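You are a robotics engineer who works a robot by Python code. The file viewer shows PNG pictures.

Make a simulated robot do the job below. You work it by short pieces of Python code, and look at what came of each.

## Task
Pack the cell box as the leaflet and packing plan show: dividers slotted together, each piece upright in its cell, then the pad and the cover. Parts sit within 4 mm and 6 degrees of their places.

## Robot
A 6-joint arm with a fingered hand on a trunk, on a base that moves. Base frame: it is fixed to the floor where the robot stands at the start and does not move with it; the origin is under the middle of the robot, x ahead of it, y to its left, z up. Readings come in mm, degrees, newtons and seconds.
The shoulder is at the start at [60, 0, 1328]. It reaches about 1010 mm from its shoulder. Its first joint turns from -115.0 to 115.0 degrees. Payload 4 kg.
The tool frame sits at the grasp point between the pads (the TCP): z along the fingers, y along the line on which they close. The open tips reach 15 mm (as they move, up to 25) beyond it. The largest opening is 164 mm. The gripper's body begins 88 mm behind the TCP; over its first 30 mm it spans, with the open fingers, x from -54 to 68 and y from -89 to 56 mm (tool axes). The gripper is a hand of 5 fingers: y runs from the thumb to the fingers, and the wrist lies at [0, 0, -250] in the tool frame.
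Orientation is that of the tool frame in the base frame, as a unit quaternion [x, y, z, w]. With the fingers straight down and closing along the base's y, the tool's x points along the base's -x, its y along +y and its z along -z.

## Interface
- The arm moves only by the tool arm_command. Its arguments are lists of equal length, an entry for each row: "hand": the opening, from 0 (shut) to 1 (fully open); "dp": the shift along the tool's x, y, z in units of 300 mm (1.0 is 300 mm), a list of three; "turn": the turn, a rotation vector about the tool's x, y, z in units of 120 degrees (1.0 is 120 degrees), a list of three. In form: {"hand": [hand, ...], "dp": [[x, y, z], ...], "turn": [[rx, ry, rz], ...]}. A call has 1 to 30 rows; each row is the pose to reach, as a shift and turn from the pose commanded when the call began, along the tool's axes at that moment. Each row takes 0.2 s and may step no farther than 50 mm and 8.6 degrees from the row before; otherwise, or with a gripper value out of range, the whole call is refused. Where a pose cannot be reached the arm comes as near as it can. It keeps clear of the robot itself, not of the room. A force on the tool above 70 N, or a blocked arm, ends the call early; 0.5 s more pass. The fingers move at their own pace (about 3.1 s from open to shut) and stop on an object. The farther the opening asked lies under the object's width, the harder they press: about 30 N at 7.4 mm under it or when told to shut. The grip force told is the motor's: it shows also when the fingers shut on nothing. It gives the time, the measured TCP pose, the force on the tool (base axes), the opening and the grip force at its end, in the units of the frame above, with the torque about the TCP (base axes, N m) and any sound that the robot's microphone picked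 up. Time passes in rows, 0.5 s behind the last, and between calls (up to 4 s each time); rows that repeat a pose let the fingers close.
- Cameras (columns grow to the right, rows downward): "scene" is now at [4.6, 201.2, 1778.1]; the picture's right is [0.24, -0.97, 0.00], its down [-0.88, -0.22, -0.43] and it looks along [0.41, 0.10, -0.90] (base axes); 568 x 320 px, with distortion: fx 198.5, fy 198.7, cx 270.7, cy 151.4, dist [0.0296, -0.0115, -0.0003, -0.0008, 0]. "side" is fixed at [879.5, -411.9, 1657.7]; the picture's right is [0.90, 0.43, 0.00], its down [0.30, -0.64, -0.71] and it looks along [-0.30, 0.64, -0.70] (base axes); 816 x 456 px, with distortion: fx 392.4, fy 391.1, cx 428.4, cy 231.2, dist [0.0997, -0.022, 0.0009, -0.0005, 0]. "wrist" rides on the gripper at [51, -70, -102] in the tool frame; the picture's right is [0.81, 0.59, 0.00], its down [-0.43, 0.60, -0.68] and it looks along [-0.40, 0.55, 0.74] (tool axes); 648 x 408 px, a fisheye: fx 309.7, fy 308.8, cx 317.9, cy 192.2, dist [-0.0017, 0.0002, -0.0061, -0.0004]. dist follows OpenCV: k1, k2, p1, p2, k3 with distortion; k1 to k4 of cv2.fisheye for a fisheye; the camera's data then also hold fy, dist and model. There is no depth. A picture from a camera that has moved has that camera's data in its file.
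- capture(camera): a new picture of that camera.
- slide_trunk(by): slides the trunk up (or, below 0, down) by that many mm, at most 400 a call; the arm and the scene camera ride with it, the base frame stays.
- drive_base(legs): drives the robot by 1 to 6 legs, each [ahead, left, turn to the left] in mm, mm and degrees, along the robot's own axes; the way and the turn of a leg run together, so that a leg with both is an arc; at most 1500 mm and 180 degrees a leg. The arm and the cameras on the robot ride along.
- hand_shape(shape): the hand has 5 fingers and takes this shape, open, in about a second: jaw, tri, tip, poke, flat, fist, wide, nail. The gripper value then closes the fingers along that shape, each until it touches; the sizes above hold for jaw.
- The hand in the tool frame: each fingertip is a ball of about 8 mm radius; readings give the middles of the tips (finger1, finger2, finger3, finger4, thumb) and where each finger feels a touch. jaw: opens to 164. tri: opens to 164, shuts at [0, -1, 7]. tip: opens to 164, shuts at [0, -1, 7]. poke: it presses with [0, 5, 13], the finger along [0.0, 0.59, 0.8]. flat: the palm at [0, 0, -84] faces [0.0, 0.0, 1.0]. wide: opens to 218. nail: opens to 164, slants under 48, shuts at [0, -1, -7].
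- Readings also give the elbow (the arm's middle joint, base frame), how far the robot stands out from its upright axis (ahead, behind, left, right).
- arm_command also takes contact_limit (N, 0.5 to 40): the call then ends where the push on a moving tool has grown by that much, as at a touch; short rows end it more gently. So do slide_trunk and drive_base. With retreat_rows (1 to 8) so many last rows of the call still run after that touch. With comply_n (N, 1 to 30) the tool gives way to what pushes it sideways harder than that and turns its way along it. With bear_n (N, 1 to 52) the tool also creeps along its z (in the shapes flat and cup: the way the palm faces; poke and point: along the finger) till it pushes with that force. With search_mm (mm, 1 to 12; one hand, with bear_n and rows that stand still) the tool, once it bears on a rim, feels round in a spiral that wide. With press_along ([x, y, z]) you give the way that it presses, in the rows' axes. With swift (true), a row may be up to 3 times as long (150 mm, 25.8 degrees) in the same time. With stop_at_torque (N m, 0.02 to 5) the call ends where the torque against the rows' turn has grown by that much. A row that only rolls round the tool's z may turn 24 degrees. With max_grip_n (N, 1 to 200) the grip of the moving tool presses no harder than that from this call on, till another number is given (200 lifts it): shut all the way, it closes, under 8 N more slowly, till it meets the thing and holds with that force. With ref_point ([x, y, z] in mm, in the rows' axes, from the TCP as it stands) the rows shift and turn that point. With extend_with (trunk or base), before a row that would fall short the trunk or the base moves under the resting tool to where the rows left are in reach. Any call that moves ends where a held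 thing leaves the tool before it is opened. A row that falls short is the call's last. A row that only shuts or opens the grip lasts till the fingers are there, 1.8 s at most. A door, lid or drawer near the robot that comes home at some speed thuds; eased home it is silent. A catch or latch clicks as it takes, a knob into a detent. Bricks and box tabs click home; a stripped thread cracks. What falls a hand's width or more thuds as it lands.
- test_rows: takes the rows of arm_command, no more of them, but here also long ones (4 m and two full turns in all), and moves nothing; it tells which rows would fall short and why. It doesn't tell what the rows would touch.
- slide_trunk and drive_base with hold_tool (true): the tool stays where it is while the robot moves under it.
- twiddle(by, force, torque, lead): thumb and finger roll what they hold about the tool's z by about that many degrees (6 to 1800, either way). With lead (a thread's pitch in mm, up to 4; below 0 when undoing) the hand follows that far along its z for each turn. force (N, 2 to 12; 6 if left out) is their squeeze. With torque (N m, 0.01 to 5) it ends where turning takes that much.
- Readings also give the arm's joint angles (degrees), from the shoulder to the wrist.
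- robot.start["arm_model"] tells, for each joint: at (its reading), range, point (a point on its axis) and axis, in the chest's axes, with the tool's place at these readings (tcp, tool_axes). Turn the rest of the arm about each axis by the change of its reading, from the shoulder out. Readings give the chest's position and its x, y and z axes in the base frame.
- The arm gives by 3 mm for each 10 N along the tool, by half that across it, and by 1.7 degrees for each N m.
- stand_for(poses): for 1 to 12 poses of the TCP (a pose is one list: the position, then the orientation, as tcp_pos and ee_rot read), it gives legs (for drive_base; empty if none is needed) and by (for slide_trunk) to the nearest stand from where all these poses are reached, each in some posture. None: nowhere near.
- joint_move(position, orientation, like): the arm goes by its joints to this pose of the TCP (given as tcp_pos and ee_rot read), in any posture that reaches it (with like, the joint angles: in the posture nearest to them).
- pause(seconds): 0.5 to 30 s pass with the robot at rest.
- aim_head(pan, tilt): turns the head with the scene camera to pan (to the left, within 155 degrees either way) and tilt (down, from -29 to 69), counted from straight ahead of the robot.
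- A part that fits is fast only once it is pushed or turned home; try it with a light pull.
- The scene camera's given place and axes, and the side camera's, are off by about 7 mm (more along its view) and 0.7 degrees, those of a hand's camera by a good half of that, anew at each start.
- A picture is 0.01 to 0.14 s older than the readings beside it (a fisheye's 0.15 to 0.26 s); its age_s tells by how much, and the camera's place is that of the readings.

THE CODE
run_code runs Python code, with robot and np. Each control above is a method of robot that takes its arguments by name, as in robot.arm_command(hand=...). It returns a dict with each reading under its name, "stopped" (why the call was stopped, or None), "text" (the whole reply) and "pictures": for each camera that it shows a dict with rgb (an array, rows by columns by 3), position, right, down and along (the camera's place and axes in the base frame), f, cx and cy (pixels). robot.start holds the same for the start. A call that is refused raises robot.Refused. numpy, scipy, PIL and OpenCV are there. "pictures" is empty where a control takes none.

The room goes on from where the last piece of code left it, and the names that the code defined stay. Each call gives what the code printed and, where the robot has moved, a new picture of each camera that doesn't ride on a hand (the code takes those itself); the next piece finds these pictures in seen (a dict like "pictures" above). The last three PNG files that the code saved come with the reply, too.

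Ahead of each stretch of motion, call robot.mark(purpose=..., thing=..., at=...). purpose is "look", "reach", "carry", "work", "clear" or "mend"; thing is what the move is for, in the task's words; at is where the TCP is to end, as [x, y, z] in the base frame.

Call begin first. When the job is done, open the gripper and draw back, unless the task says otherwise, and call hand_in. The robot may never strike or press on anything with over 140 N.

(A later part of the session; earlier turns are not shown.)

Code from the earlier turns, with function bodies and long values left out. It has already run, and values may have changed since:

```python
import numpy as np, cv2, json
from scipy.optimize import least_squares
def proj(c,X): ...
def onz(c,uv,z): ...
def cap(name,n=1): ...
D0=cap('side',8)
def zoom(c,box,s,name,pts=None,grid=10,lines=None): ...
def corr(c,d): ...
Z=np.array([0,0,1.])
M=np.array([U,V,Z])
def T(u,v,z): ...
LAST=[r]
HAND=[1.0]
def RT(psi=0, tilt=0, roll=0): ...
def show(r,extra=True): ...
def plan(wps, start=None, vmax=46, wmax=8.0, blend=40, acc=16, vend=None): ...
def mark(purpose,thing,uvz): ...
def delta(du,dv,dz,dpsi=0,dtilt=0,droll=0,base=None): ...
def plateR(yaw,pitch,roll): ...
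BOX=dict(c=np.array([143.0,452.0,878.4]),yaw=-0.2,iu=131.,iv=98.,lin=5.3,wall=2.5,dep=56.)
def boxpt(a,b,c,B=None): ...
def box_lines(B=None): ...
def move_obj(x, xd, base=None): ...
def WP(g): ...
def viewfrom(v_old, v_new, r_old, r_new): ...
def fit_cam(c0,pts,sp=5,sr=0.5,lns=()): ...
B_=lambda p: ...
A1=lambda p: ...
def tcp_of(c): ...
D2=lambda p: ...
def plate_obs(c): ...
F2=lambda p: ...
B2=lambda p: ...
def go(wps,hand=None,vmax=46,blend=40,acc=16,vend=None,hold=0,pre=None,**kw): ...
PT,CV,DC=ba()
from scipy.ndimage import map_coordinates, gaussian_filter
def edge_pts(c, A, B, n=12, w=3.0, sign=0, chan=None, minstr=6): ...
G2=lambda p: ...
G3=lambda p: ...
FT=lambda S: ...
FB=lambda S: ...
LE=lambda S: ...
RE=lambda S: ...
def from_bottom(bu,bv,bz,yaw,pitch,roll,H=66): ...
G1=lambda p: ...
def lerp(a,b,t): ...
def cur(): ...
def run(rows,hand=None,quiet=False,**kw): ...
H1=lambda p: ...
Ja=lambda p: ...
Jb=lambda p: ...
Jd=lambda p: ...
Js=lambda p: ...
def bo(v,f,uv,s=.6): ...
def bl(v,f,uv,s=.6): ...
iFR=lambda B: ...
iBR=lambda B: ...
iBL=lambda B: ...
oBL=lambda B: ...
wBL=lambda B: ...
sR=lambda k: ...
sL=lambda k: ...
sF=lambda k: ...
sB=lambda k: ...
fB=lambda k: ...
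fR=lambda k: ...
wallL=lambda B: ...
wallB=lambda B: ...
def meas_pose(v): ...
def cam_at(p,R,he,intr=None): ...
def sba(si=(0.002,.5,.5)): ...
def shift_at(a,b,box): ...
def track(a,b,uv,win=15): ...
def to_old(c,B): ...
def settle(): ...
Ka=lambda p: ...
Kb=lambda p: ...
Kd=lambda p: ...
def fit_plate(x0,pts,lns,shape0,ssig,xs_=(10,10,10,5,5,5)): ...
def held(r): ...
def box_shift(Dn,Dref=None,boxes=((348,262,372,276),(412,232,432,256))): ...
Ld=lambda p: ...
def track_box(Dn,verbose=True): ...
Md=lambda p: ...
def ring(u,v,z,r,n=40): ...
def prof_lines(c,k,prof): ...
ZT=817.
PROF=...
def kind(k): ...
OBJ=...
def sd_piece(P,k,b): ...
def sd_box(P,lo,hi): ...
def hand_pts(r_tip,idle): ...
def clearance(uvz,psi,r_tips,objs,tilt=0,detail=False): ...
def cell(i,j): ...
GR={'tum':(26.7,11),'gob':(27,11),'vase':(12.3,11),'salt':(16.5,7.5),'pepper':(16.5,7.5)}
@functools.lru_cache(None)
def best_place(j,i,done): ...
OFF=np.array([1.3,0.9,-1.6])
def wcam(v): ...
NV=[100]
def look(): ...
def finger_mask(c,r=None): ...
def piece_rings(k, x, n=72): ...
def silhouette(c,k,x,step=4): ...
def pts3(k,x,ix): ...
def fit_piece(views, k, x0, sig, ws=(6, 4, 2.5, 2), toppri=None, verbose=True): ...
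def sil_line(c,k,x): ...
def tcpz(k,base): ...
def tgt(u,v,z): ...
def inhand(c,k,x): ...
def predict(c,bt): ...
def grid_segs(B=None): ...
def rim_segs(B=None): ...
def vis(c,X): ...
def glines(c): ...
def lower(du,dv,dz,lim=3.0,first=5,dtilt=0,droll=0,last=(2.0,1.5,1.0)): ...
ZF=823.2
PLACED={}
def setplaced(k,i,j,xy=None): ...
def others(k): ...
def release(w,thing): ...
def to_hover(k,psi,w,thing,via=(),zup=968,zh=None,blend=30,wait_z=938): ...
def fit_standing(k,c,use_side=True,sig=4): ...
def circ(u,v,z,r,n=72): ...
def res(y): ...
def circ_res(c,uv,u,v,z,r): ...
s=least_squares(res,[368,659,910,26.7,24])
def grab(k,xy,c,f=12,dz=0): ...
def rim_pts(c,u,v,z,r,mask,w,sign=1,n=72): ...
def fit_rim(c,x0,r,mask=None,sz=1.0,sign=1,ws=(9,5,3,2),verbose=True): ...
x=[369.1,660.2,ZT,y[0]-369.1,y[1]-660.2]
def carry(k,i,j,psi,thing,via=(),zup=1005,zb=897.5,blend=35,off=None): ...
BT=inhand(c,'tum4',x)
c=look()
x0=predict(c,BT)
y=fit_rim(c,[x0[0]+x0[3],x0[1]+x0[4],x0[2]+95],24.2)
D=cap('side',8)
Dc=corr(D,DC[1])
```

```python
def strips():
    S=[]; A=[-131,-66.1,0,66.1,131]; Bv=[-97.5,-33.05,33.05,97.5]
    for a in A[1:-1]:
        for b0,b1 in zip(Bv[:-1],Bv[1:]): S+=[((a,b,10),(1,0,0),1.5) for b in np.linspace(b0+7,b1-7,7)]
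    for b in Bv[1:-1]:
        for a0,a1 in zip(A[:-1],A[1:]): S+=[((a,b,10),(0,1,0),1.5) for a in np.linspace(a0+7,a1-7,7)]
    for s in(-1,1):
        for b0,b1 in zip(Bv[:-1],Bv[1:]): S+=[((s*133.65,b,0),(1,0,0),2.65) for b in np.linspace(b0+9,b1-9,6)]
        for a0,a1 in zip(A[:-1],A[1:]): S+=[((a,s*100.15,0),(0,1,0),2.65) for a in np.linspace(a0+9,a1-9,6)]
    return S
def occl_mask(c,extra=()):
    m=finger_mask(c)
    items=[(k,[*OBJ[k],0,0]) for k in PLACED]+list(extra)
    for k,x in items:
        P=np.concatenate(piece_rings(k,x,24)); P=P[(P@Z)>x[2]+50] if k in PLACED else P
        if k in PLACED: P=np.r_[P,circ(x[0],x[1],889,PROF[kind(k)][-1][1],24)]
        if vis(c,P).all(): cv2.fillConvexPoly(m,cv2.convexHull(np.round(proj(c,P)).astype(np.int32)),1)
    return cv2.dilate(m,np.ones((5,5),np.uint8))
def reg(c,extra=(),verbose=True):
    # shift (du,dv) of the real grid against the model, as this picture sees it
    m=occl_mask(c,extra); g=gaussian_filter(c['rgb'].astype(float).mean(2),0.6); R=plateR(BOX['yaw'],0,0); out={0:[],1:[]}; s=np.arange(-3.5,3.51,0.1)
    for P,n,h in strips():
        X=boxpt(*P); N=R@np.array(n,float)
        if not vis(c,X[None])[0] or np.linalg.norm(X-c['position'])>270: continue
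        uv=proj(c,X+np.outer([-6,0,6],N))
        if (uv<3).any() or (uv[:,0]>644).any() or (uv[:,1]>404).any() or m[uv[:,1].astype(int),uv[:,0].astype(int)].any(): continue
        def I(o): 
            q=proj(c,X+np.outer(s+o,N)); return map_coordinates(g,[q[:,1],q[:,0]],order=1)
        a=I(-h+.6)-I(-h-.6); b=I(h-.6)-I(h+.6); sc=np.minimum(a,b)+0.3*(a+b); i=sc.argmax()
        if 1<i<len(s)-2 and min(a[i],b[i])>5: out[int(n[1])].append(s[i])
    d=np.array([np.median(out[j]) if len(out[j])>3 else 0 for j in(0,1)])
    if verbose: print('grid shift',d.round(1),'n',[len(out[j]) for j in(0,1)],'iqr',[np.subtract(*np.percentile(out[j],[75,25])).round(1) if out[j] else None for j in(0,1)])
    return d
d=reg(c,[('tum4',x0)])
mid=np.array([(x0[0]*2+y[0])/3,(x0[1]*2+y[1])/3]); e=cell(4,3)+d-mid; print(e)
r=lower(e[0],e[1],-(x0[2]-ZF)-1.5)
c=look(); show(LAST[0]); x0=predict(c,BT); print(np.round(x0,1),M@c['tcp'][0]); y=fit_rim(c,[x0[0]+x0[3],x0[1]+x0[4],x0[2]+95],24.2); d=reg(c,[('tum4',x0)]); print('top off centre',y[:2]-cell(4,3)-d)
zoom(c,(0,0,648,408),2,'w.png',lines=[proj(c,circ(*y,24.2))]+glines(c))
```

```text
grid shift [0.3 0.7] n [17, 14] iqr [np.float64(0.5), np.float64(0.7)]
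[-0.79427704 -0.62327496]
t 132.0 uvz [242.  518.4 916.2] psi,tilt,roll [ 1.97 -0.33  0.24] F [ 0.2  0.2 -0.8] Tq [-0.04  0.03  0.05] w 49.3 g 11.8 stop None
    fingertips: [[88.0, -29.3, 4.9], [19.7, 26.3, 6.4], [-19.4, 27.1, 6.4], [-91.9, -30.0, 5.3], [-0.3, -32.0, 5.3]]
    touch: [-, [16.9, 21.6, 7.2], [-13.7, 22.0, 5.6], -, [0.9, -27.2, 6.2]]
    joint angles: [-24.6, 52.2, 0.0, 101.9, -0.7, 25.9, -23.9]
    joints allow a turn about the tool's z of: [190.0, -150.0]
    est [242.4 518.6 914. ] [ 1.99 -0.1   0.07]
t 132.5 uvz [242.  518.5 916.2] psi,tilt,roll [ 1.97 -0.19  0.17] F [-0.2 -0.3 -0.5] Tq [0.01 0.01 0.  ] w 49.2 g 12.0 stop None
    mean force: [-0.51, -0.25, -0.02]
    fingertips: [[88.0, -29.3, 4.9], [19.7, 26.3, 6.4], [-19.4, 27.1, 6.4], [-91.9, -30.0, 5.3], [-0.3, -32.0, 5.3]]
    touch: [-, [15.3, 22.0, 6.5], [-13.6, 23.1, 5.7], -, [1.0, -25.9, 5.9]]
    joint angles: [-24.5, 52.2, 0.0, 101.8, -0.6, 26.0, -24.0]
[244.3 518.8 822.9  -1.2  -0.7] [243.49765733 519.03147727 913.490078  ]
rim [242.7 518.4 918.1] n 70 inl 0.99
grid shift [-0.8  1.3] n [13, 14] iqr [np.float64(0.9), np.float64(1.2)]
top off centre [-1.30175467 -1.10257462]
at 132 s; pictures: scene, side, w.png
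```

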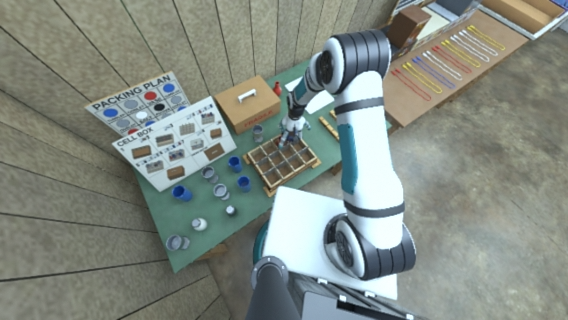

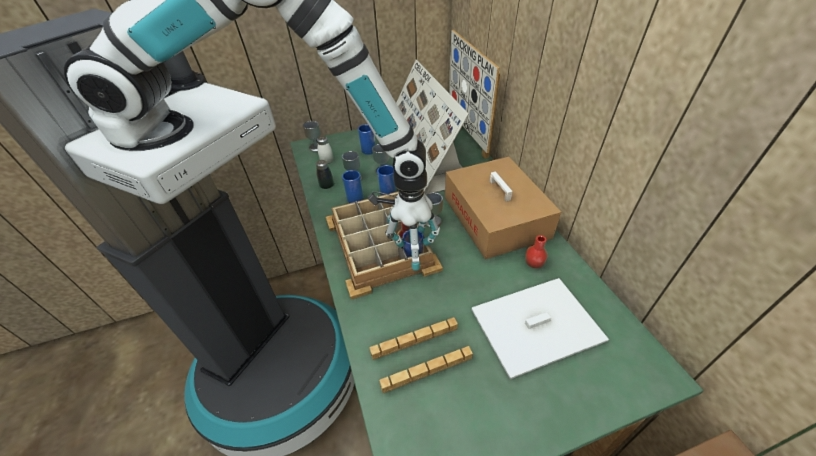

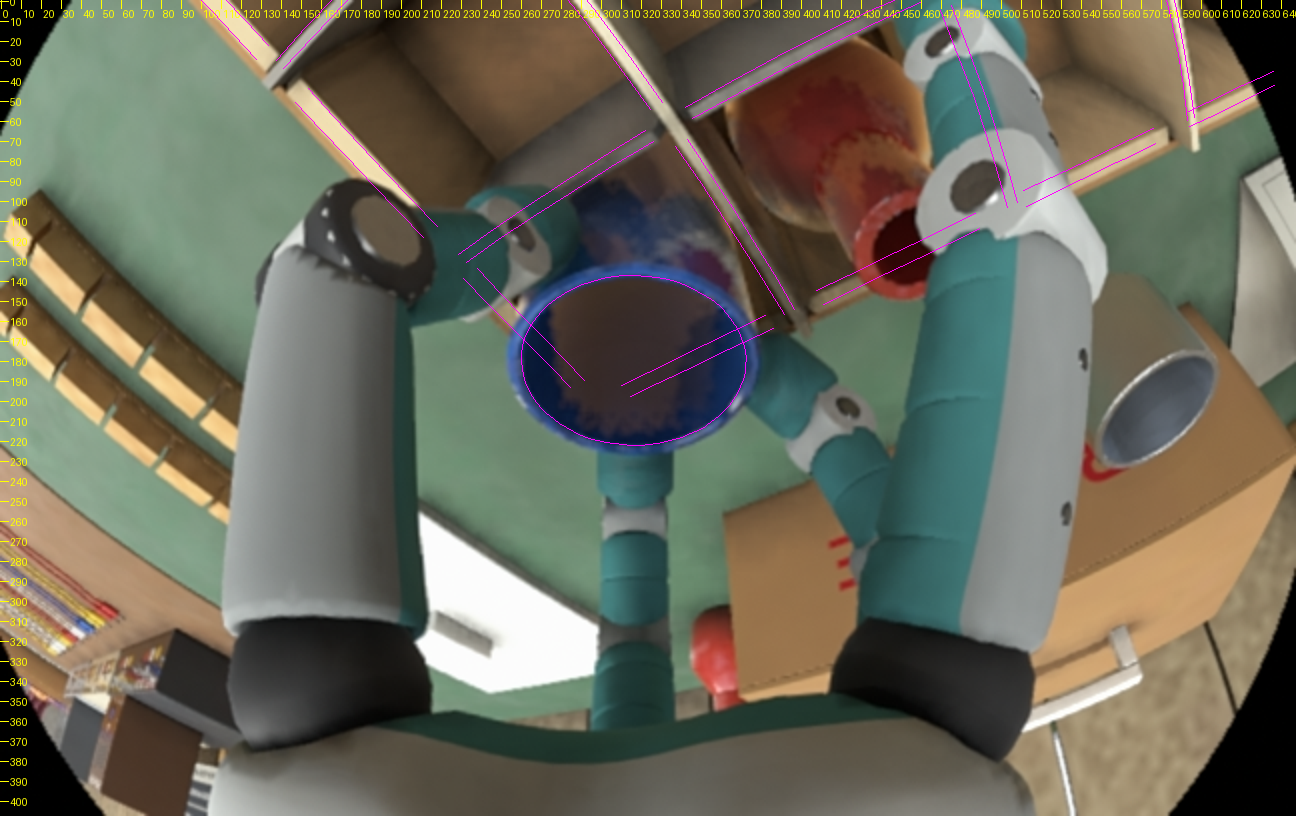

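```python
setplaced('tum4',4,3)
k='gob4'; PROF['gob']=[(0,25),(5,25),(6,5),(38,5),(50,26),(95,27.5)]
for psi in (-20,-10,-4,0,10,20): print(psi,clearance((*OBJ[k][:2],tcpz(k,ZT)),psi,[35,43],others(k)),clearance((*cell(2,3),tcpz(k,ZF)),psi,[35,40],others(k)))
r=release(64,'tumbler'); show(r)
r=to_hover('gob4',-2,70,'goblet')
c=look(); print(M@c['tcp'][0]); o=OBJ['gob4']
zoom(c,(0,0,648,408),2,'w.png',lines=[sil_line(c,'gob4',[*o,0,0]),proj(c,circ(o[0],o[1],912,24.2))])
D=cap('side',8); Dc=corr(D,DC[1]); zoom(Dc,(320,150,520,300),6,'s.png',lines=[sil_line(Dc,'tum4',[*OBJ['tum4'],0,0]),sil_line(Dc,'gob4',[*o,0,0])])
```

```text
-20 (np.float64(9.57601607865934), 'box') (np.float64(7.2000000000000455), 'box')
-10 (np.float64(19.067072292041455), 'cover') (np.float64(7.2000000000000455), 'box')
-4 (np.float64(21.31349005197489), 'box') (np.float64(7.2000000000000455), 'box')
0 (np.float64(21.21503395126386), 'box') (np.float64(5.581108198544602), 'tum4')
10 (np.float64(19.067072292041455), 'cover') (np.float64(-5.563844474791505), 'tum4')
20 (np.float64(9.576016078659297), 'box') (np.float64(-8.550083573932923), 'tum4')
t 134.0 uvz [242.3 519.  914.9] psi,tilt,roll [ 1.97 -0.19  0.17] F [ 0.2 -0.5 -0.6] Tq [0.05 0.02 0.  ] w 63.5 g 0.1 stop None
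    mean force: [-0.13, -0.22, 0.42]
    fingertips: [[112.1, -36.1, -9.5], [23.9, 32.7, 7.8], [-22.7, 33.2, 5.6], [-110.8, -36.0, -8.7], [0.2, -39.9, 6.8]]
    joint angles: [-24.6, 52.4, 0.0, 101.7, -0.7, 25.9, -23.9]
    joints allow a turn about the tool's z of: [190.0, -150.0]
t 136.1 uvz [112.3 629.3 934.3] psi,tilt,roll [-2.09 -0.15  0.06] F [-0.6  0.1 -0.2] Tq [-0.01  0.02 -0.06] w 69.1 g 0.1 stop None
    fingertips: [[112.6, -36.0, -11.1], [25.5, 33.7, 7.1], [-24.2, 34.8, 6.8], [-111.9, -35.8, -9.8], [-0.5, -43.7, 7.5]]
    joint angles: [-40.4, 57.1, 0.0, 86.2, -0.1, 36.5, -4.5]
    joints allow a turn about the tool's z of: [170.0, -160.0]
    est [112.6 629.4 934.5] [-2.03 -0.04  0.02]
[114.27056857 630.11098495 931.8396996 ]
at 137 s; pictures: scene, side, w.png, s.png
```

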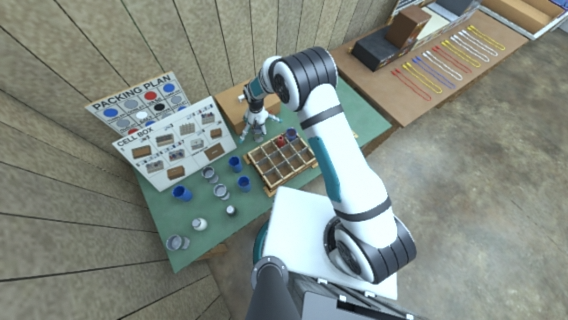

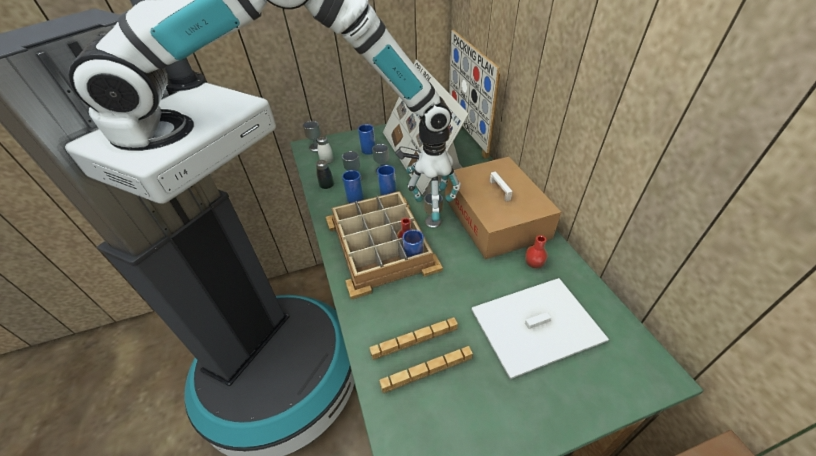

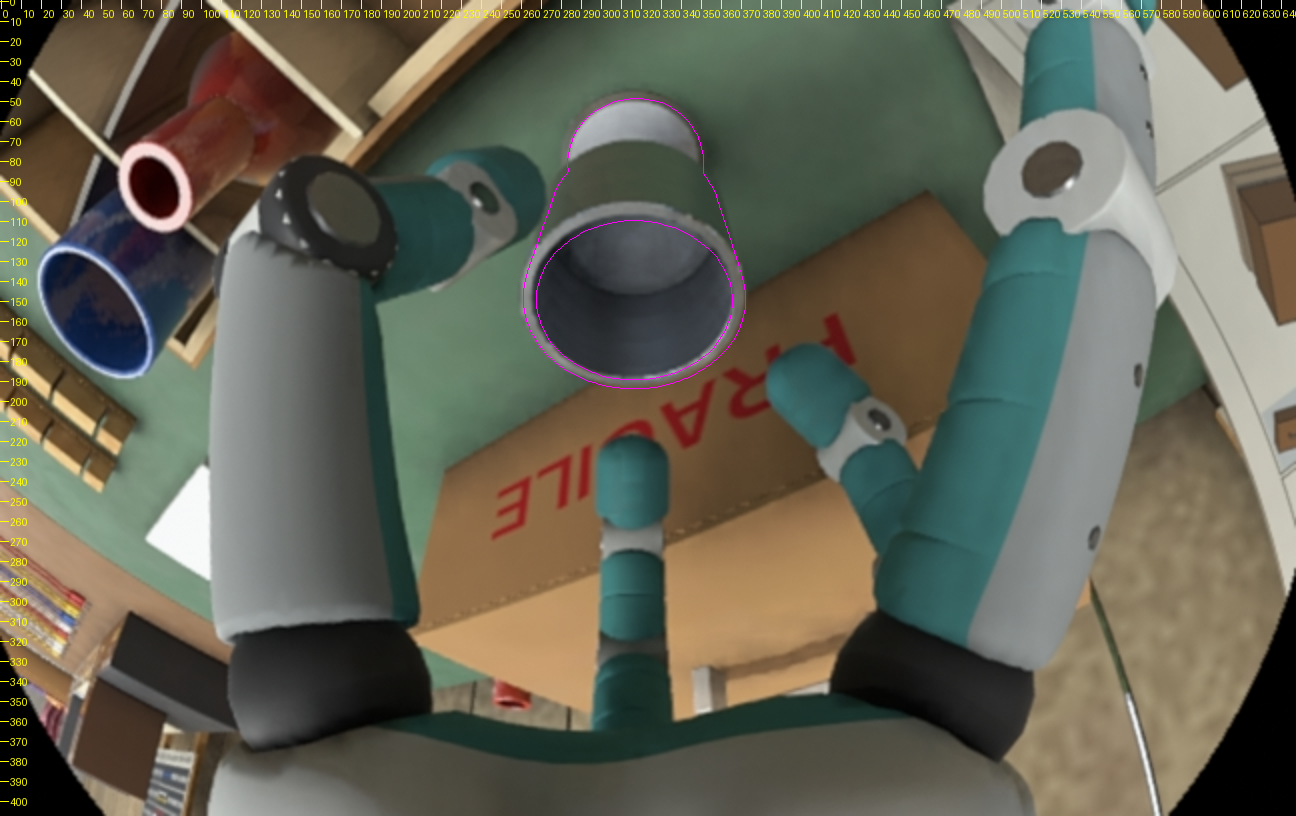

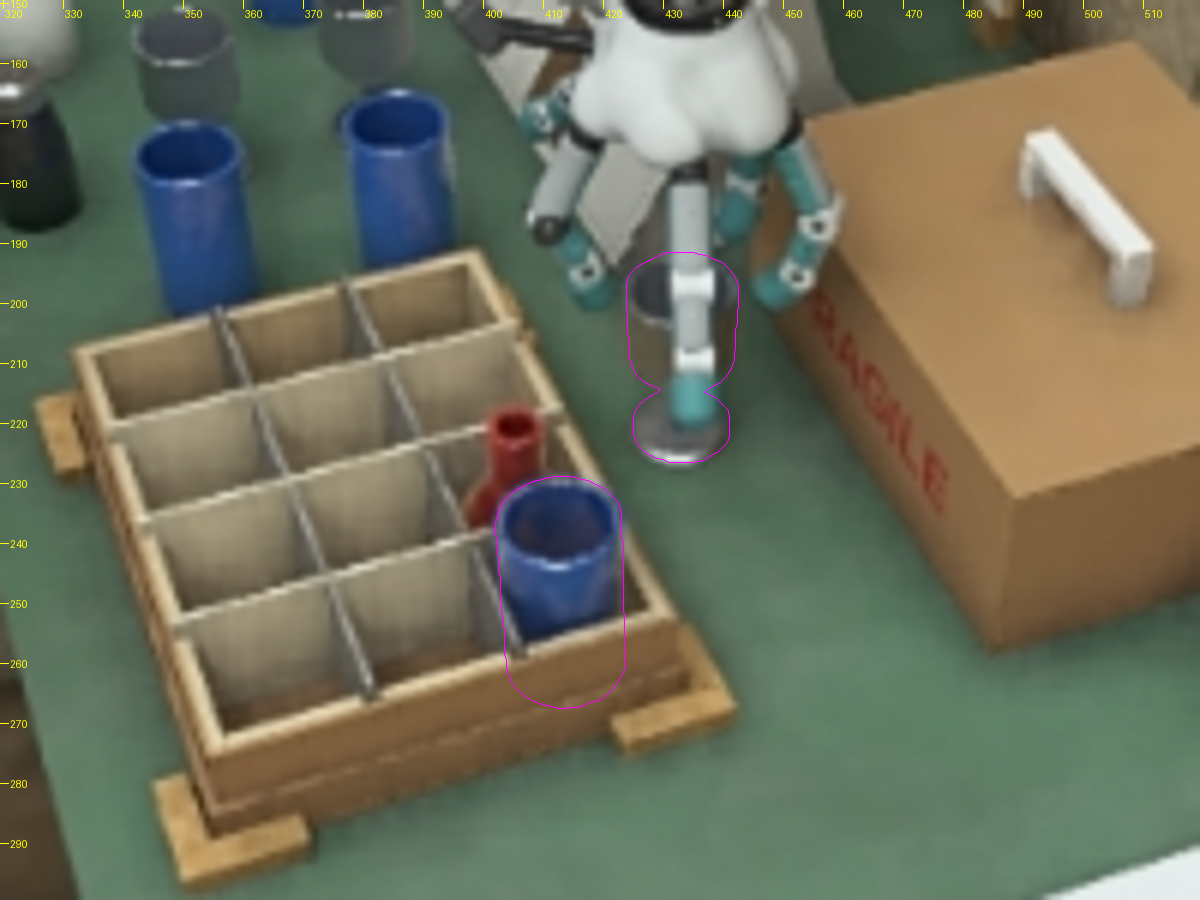

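```python
y=fit_rim(c,[o[0],o[1],912],24.2)
P=np.array([(316,70),(295,73.5),(338,73.5)],float)
print([ (z,circ_res(c,P,y[0],y[1],ZT+z,27.5).round(1)) for z in (45,48,51,54,57)])
P=np.array([(316,50),(295,58),(338,58)],float)
print([ (z,circ_res(c,P,y[0],y[1],ZT+z,25).round(1)) for z in (3,5,7)])
zoom(c,(230,30,400,210),6,'w0.png',lines=[proj(c,circ(*y,24.2)),proj(c,circ(*y,27.5))])
gx=y[:2].copy()
r=grab('gob4',gx,c)
c=look(); show(LAST[0]); print(M@c['tcp'][0]); y=fit_rim(c,[*gx,912],24.2)
x=[*gx,ZT,y[0]-gx[0],y[1]-gx[1]]
zoom(c,(200,0,440,260),4,'w.png',lines=[sil_line(c,'gob4',x),proj(c,circ(*y,24.2))])
```

```text
rim [112.9 627.8 913.7] n 72 inl 0.99
[(45, array([-5.2, -3.9, -3.6])), (48, array([-4.1, -3. , -2.7])), (51, array([-3. , -2.1, -1.8])), (54, array([-1.9, -1.2, -0.9])), (57, array([-0.8, -0.3,  0. ]))]
[(3, array([-2.7, -2.6, -2.6])), (5, array([-2.1, -2.2, -2.2])), (7, array([-1.5, -1.9, -1.8]))]
t 138.7 uvz [111.  626.7 911. ] psi,tilt,roll [-2.09 -0.15  0.06] F [-1.1  0.3 -0.5] Tq [0.04 0.03 0.01] w 50.3 g 12.1 stop None
    fingertips: [[109.5, -35.4, -7.9], [19.3, 26.1, 6.8], [-20.4, 26.6, 6.2], [-109.1, -34.6, -7.0], [0.5, -31.6, 5.4]]
    touch: [-, [13.9, 21.8, 6.4], [-16.2, 22.9, 5.3], -, [-1.0, -27.6, 6.1]]
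    joint angles: [-40.5, 59.7, 0.0, 85.6, -0.1, 34.5, -4.4]
    joints allow a turn about the tool's z of: [170.0, -160.0]
    est [111.2 627.5 910.8] [-2.05 -0.08  0.03]
t 139.2 uvz [110.9 626.7 910.9] psi,tilt,roll [-2.09 -0.11 -0.04] F [-0.1 -0.6  0.5] Tq [ 0.01 -0.01  0.03] w 49.8 g 12.0 stop None
    mean force: [-0.23, 0.48, -0.09]
    fingertips: [[100.0, -31.2, -0.8], [19.3, 26.1, 6.8], [-20.4, 26.6, 6.2], [-101.1, -31.8, -0.3], [0.5, -31.6, 5.4]]
    touch: [-, [14.7, 21.8, 7.0], [-16.3, 21.7, 5.8], -, [-0.8, -26.6, 6.4]]
    joint angles: [-40.4, 59.7, 0.0, 85.6, -0.1, 34.5, -4.5]
[112.41311937 627.35344175 908.56880488]
rim [113.7 626.4 914.1] n 71 inl 0.99
at 139 s; pictures: scene, side, w0.png, w.png
```

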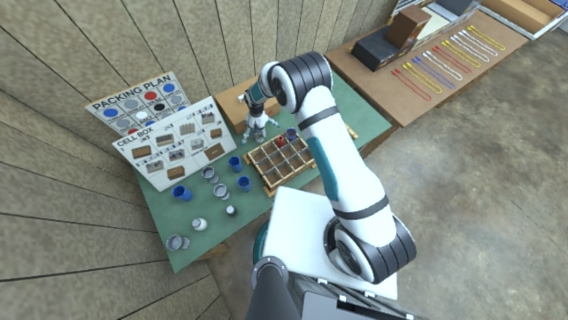

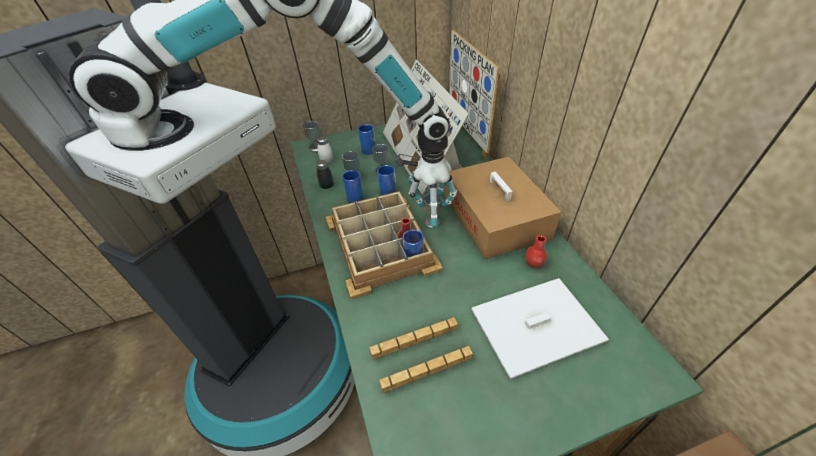

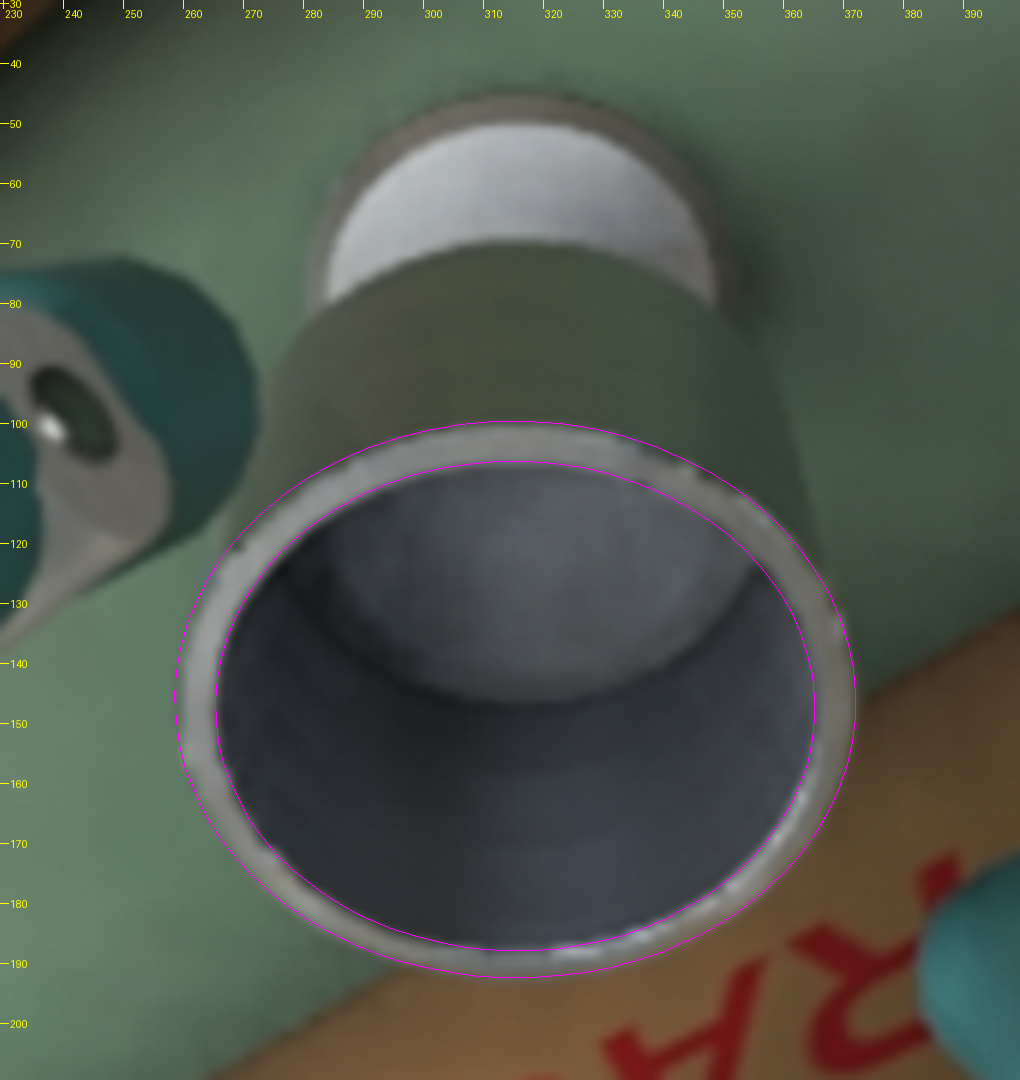

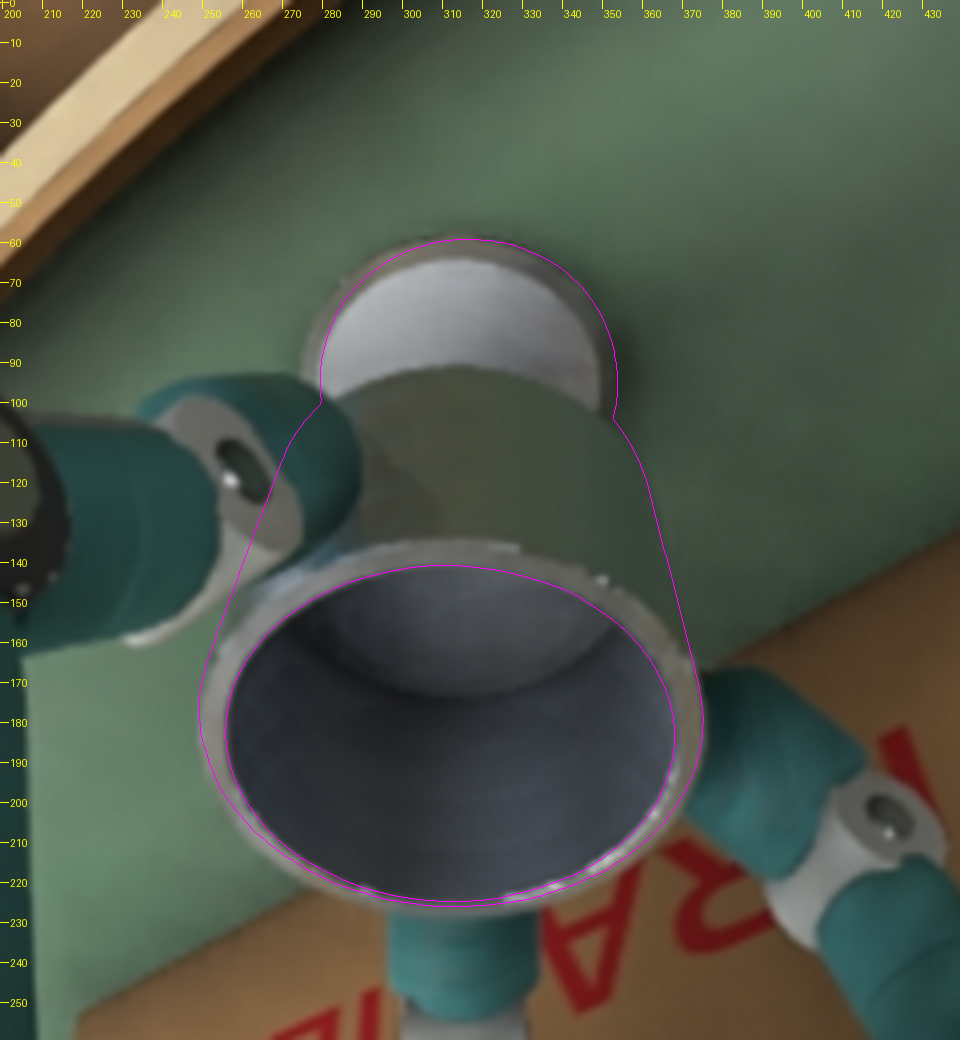

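```python
ch=wcam('W%d'%(NV[0]-1))
E=rim_pts(ch,112.9,627.8,913.7,24.2,None,2)
s=least_squares(lambda q:circ_res(ch,E,q[0],q[1],912.3,q[2]),[113,628,24.5]); print(s.x.round(2)); g0=s.x
def foot_mask(c,x,k='gob'):
    m=np.zeros((408,648),np.uint8); H=95; P=np.r_[circ(x[0]+x[3]*.56,x[1]+x[4]*.56,x[2]+54,29),circ(x[0]+x[3],x[1]+x[4],x[2]+95,29)]
    cv2.fillConvexPoly(m,cv2.convexHull(np.round(proj(c,P)).astype(np.int32)),1); return m|finger_mask(c)
mm=foot_mask(ch,[g0[0],g0[1],ZT,0,0]); E=rim_pts(ch,g0[0],g0[1],ZT+5,24,mm,4,-1,n=144)
s=least_squares(lambda q:np.r_[circ_res(ch,E,q[0],q[1],q[2],q[3]),(q[:2]-g0[:2])*3],[g0[0],g0[1],ZT+5,24]); print(len(E),s.x.round(2),np.abs(s.fun).max().round(2)); FOOT=(s.x[2]-ZT,s.x[3]); RIN={'tum':24.2,'gob':g0[2]}
PROF['gob']=[(0,FOOT[1]),(FOOT[0],FOOT[1]),(FOOT[0]+1,5),(45,5),(56,27.5),(95,27.5)]
def fit_gob(c,x0,verbose=True):
    y=fit_rim(c,[x0[0]+x0[3],x0[1]+x0[4],x0[2]+95.3],RIN['gob'],verbose=verbose); zb=y[2]-95.3; q=np.array(x0[:2],float)
    mm=foot_mask(c,[x0[0],x0[1],zb,y[0]-x0[0],y[1]-x0[1]])
    for w in (8,4,2):
        E=rim_pts(c,*q,zb+FOOT[0],FOOT[1],mm,w,-1,n=144); s=least_squares(lambda q:circ_res(c,E,*q,zb+FOOT[0],FOOT[1])/0.4,q,loss='cauchy'); q=s.x
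    x=np.array([*q,zb,*(y[:2]-q)])
    if verbose: print('goblet',x.round(1),'n',len(E),'inl',(np.abs(s.fun)<1.5).mean().round(2))
    return x
x=fit_gob(c,[*g0[:2],ZT,0,0]); BT=inhand(c,'gob4',x); print(np.round(BT,1))
r=carry('gob4',2,3,-7,'goblet',zup=1003)
c=look(); show(LAST[0],False); x0=predict(c,BT); print(np.round(x0,1),M@c['tcp'][0]); x=fit_gob(c,x0); d=reg(c,[('gob4',x)]); print('off',(cell(2,3)+d-x[:2]).round(1))
zoom(c,(120,0,520,260),3.5,'w.png',lines=[sil_line(c,'gob4',x)]+glines(c))
```

```text
[113.51 628.58  24.5 ]
66 [113.58 628.53 821.79  23.76] 0.21
rim [114.4 627.3 912.9] n 71 inl 0.99
goblet [114.6 627.1 817.6  -0.2   0.1] n 69 inl 1.0
[[-2.  -0.2 91. ]
 [-2.  -0.  -4. ]]
t 141.0 uvz [112.4 522.2 990.1] psi,tilt,roll [-6.86  0.15 -0.06] F [ 0.1 -0.3 -1.7] Tq [-0.   -0.03  0.  ] w 49.7 g 11.9 stop None
    fingertips: [[88.7, -29.1, 5.1], [19.0, 25.0, 6.4], [-20.4, 26.6, 6.2], [-95.0, -31.2, 2.9], [0.5, -31.6, 5.4]]
    touch: [-, [13.7, 21.5, 7.6], [-16.4, 22.0, 5.8], -, [-1.0, -26.7, 5.8]]
    joint angles: [-38.8, 39.1, 0.0, 112.1, 0.4, 28.5, -1.6]
    joints allow a turn about the tool's z of: [170.0, -170.0]
    est [111.8 520.4 990.1] [-6.96  0.05 -0.02]
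t 141.5 uvz [112.7 522.  989.7] psi,tilt,roll [-6.86  0.15 -0.06] F [-0.2 -0.4 -1.6] Tq [0.01 0.01 0.01] w 49.7 g 11.8 stop None
[116.3 521.7 896.6   0.2   0.1] [114.50957634 522.10167568 987.64125632]
rim [116.4 521.6 992.3] n 69 inl 1.0
goblet [117.  521.4 897.   -0.6   0.2] n 64 inl 1.0
grid shift [0.5 0.4] n [24, 24] iqr [np.float64(0.2), np.float64(0.5)]
off [-3.9 -2.4]
at 142 s; pictures: scene, side, w.png
```

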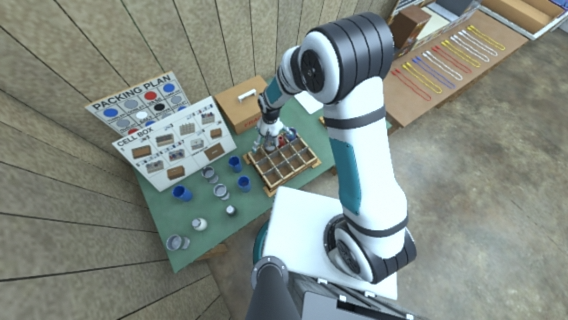

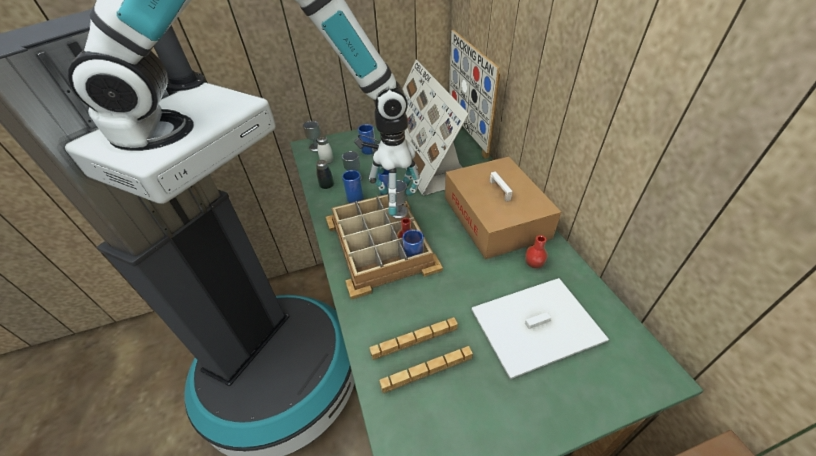

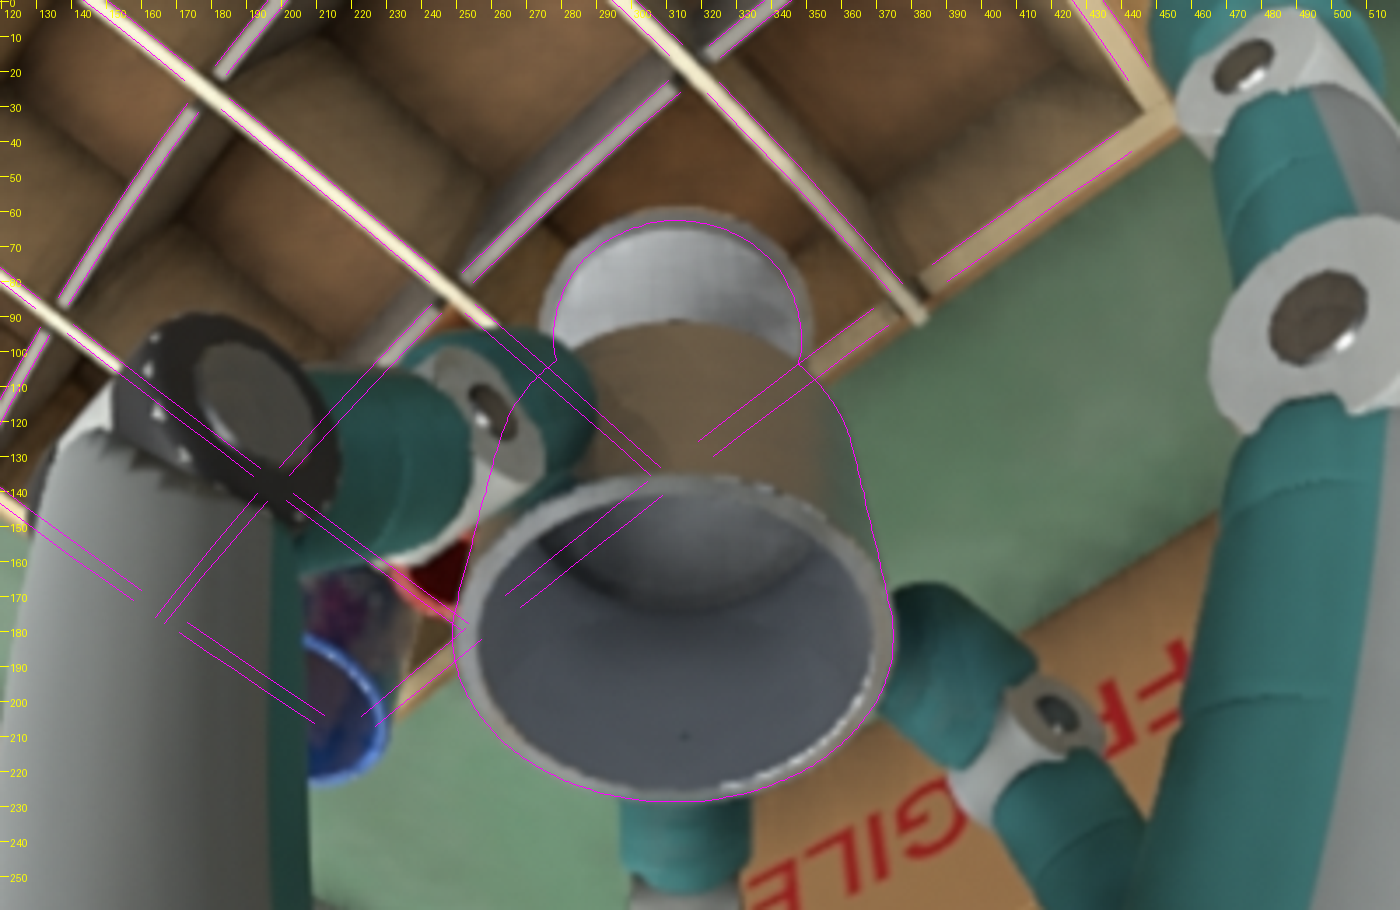

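```python
PROF['gob']=[(0,26.5),(3,26.5),(4.8,23.8),(6,5),(45,5),(56,27.5),(95,27.5)]
def put(k,i,j,c,x,d,wb=0.6,over=1.5,lim=3.0):
    mid=np.array(x[:2])+(1-wb)*np.array(x[3:5]); e=cell(i,j)+d-mid
    dm=M@(c['tcp'][0]-T(*OFF)-cur()[0]); e2=e+0.7*dm[:2]; dz=-(x[2]-ZF)-over+0.7*dm[2]; print('shift',e.round(1),e2.round(1),round(dz,1))
    return lower(e2[0],e2[1],dz,lim=lim)
def after(k,i,j,BT,name='w.png'):
    c=look(); show(LAST[0]); x0=predict(c,BT); H=PROF[kind(k)][-1][0]; d=reg(c,[(k,x0)]); L=glines(c)
    print('pred',np.round(x0,1),'bottom off',(np.array(x0[:2])-cell(i,j)-d).round(1))
    if kind(k) in RIN:
        y=fit_rim(c,[x0[0]+x0[3],x0[1]+x0[4],x0[2]+H],RIN[kind(k)]); print('top off centre',(y[:2]-cell(i,j)-d).round(1)); L.append(proj(c,circ(*y,RIN[kind(k)])))
    else: L.append(sil_line(c,k,x0))
    zoom(c,(0,0,648,408),2,name,lines=L); return c
BT=inhand(c,'gob4',x)
r=put('gob4',2,3,c,x,d)
c=after('gob4',2,3,BT)
```

```text
shift [-3.7 -2.5] [-2.7 -1.9] -75.9
t 146.0 uvz [107.8 517.1 915. ] psi,tilt,roll [-6.86  0.15 -0.06] F [-0.4  0.4 -2. ] Tq [ 0.04  0.01 -0.02] w 49.9 g 11.3 stop stopped in row 19: the force on the tool changed by as much as was asked; the commanded pose now lies on the row's line, as far along as the tool got
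    fingertips: [[88.7, -29.1, 5.1], [17.1, 25.4, 6.2], [-20.4, 26.6, 6.2], [-95.0, -31.2, 2.9], [0.5, -31.6, 5.4]]
    touch: [-, [14.4, 22.1, 6.9], [-15.9, 22.9, 6.2], -, [-1.2, -26.6, 5.5]]
    joint angles: [-39.2, 49.3, 0.0, 109.1, 0.5, 21.4, -1.4]
    joints allow a turn about the tool's z of: [170.0, -170.0]
    stopped in row 19: the force on the tool changed by as much as was asked; the commanded pose now lies on the row's line, as far along as the tool got
    est [108.7 518.1 915. ] [-6.93  0.08 -0.03]
t 146.5 uvz [107.9 517.2 915. ] psi,tilt,roll [-6.86  0.15 -0.06] F [-0.4  0.2 -1.8] Tq [-0.02  0.02 -0.01] w 49.9 g 12.2 stop None
    mean force: [-0.13, -0.18, -1.75]
    fingertips: [[88.7, -29.1, 5.1], [17.1, 25.4, 6.2], [-20.4, 26.6, 6.2], [-95.0, -31.2, 2.9], [0.5, -31.6, 5.4]]
    touch: [-, [14.5, 21.3, 6.8], [-16.0, 23.0, 6.1], -, [-1.3, -27.3, 6.6]]
    joint angles: [-39.2, 49.3, 0.0, 109.1, 0.5, 21.4, -1.4]
grid shift [-0.9 -0.2] n [27, 33] iqr [np.float64(0.6), np.float64(1.4)]
pred [111.9 517.1 822.5  -0.5   0.2] bottom off [ 0.2 -1.3]
rim [111.4 517.3 917.8] n 69 inl 0.99
top off centre [-0.3 -1.1]
at 147 s; pictures: scene, side, w.png
```

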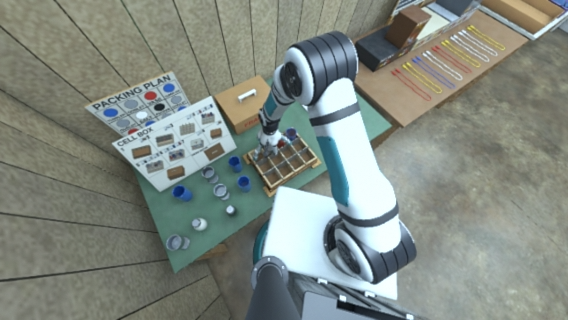

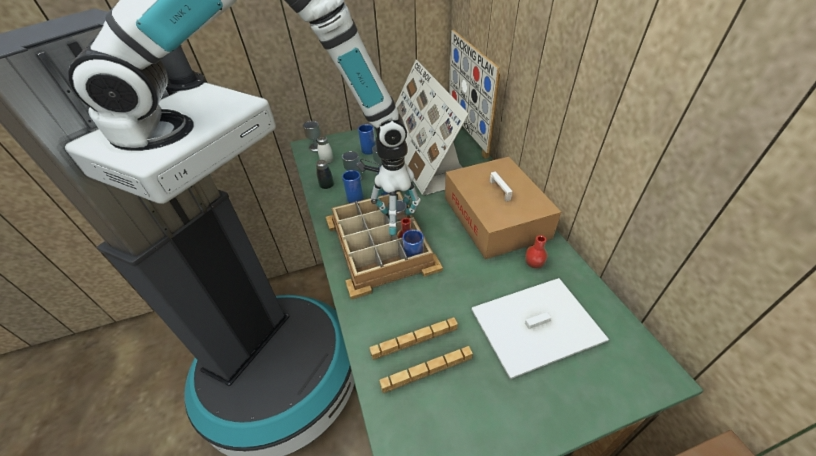

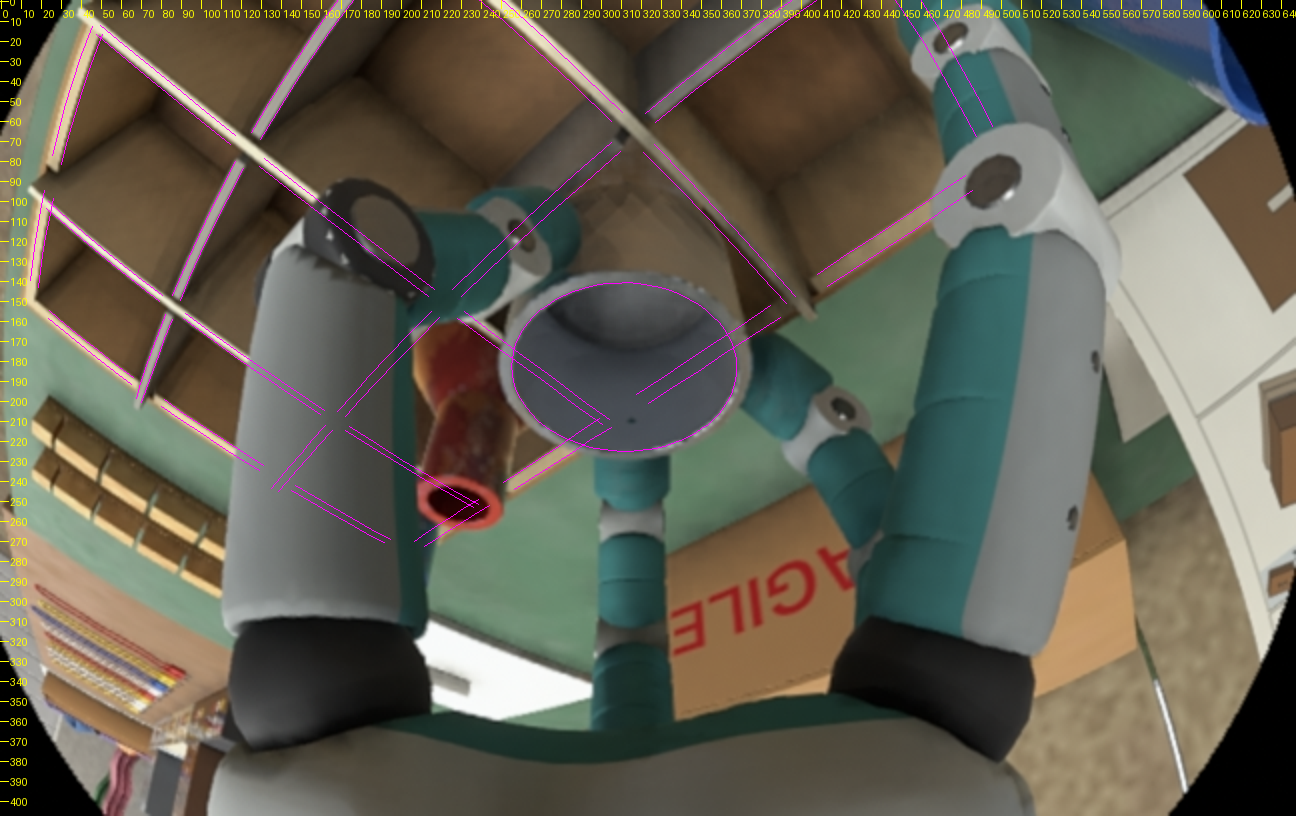

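```python
setplaced('gob4',2,3)
def scan(k,cellij,rp,rr,rng=range(-120,121,5)):
    ob=others(k)
    a=[(psi,clearance((*OBJ[k][:2],tcpz(k,ZT)),psi,rp,ob)) for psi in rng]
    b=[(psi,clearance((*cell(*cellij),tcpz(k,ZF)),psi,rr,ob)) for psi in rng]
    print('pick ',' '.join('%d:%.0f%s'%(p,v[0],v[1][:1]+v[1][-1]) for p,v in a if v[0]>1))
    print('place',' '.join('%d:%.1f%s'%(p,v[0],v[1][:1]+v[1][-1]) for p,v in b if v[0]>1))
scan('tum3',(1,3),[35,42],[35,40])
print(LAST[0]['joint_angles'] if 'joint_angles' in LAST[0] else LAST[0].keys())
```

```text
pick  -115:3g2 -110:11g2 -105:10t2 -55:9t2 -50:14g3 -45:5g3 -10:1g3 -5:2bx 0:2bx 5:2bx 30:3bx 35:7bx 40:9t2 90:10t2 95:15lt 100:13lt 105:12lt 110:11bx 115:7bx 120:4bx
place -90:2.7g4 -20:1.5g4 -15:5.3g4 -10:4.7g4 45:4.1g4 50:5.8g4 55:2.0g4
dict_keys(['stopped', 'text', 'time', 'tcp_pos', 'ee_rot', 'force', 'mean force', 'ft_torque', 'width', 'grasp_force', 'shape', 'fingertips', 'touch', 'joint angles', 'elbow', 'trunk travel left (down, up)', 'robot x, y, heading', 'stands out', 'chest position', 'chest axes', 'head pan, tilt', 'pictures'])
at 147 s; pictures: none, as the robot has not moved
```

```python
r=release(64,'goblet'); show(r)
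r=to_hover('tum3',-51,69,'tumbler')
c=look(); print(M@c['tcp'][0]); o=OBJ['tum3']; y=fit_rim(c,[o[0],o[1],912.3],24.2,sz=0.5)
L=[sil_line(c,'tum3',[*y[:2],ZT,0,0])]
def refit_neighbours(c,ks,upd=True):
    L=[]; m=finger_mask(c)
    for k in ks:
        o=OBJ[k]
        if not vis(c,circ(o[0],o[1],912,30)).all(): continue
        uv=proj(c,circ(o[0],o[1],912,24))
        okk=(uv[:,0]>3)&(uv[:,0]<644)&(uv[:,1]>3)&(uv[:,1]<404); 
        if kind(k) in RIN and okk.mean()>0.9 and (m[np.clip(uv[:,1].astype(int),0,407),np.clip(uv[:,0].astype(int),0,647)]==0).mean()>0.55:
            y=fit_rim(c,[o[0],o[1],o[2]+95.3],RIN[kind(k)],mask=m,sz=0.3,ws=(6,4,2),verbose=False); print(k,'rim',y.round(1),'moved',(y[:2]-o[:2]).round(1))
            L.append(proj(c,circ(*y,RIN[kind(k)])))
        else: L.append(sil_line(c,k,[*o,0,0]) if okk.any() else uv)
    return L
L+=refit_neighbours(c,['tum2','gob2','gob3','gob4','pepper','tum1'])
zoom(c,(0,0,648,408),2,'w.png',lines=L)
```

```text
t 148.0 uvz [107.1 517.1 915.4] psi,tilt,roll [-6.86  0.15 -0.06] F [0.4 0.4 0.6] Tq [-0.01  0.01 -0.02] w 64.4 g 0.0 stop None
    mean force: [0.28, 0.04, -0.32]
    fingertips: [[110.7, -36.2, -11.4], [23.0, 31.9, 6.6], [-24.8, 33.2, 6.0], [-107.4, -34.9, -6.1], [0.2, -39.9, 6.8]]
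    joint angles: [-39.2, 49.3, 0.0, 109.2, 0.5, 21.3, -1.4]
    joints allow a turn about the tool's z of: [170.0, -170.0]
t 150.5 uvz [-71.3 543.3 935.2] psi,tilt,roll [-50.87   0.33  -0.31] F [ 0.7 -0.   0.1] Tq [-0.01  0.01 -0.03] w 69.0 g 0.1 stop None
    fingertips: [[113.2, -36.5, -11.0], [25.1, 34.0, 6.4], [-25.1, 34.5, 6.9], [-111.3, -36.1, -8.7], [-0.1, -43.0, 6.0]]
    joint angles: [-59.8, 49.4, 0.0, 103.5, -0.3, 26.7, 64.0]
    joints allow a turn about the tool's z of: [110.0, -230.0]
    est [-70.1 542.7 934.8] [-50.96   0.1   -0.09]
[-69.07908912 544.5288326  932.6589515 ]
rim [-72.9 541.2 914.9] n 72 inl 0.99
tum2 rim [-84.9 431.5 912.3] moved [-2.4 -3.9]
gob4 rim [111.9 517.9 918.5] moved [-0.6 -0.7]
at 151 s; pictures: scene, side, w.png
```

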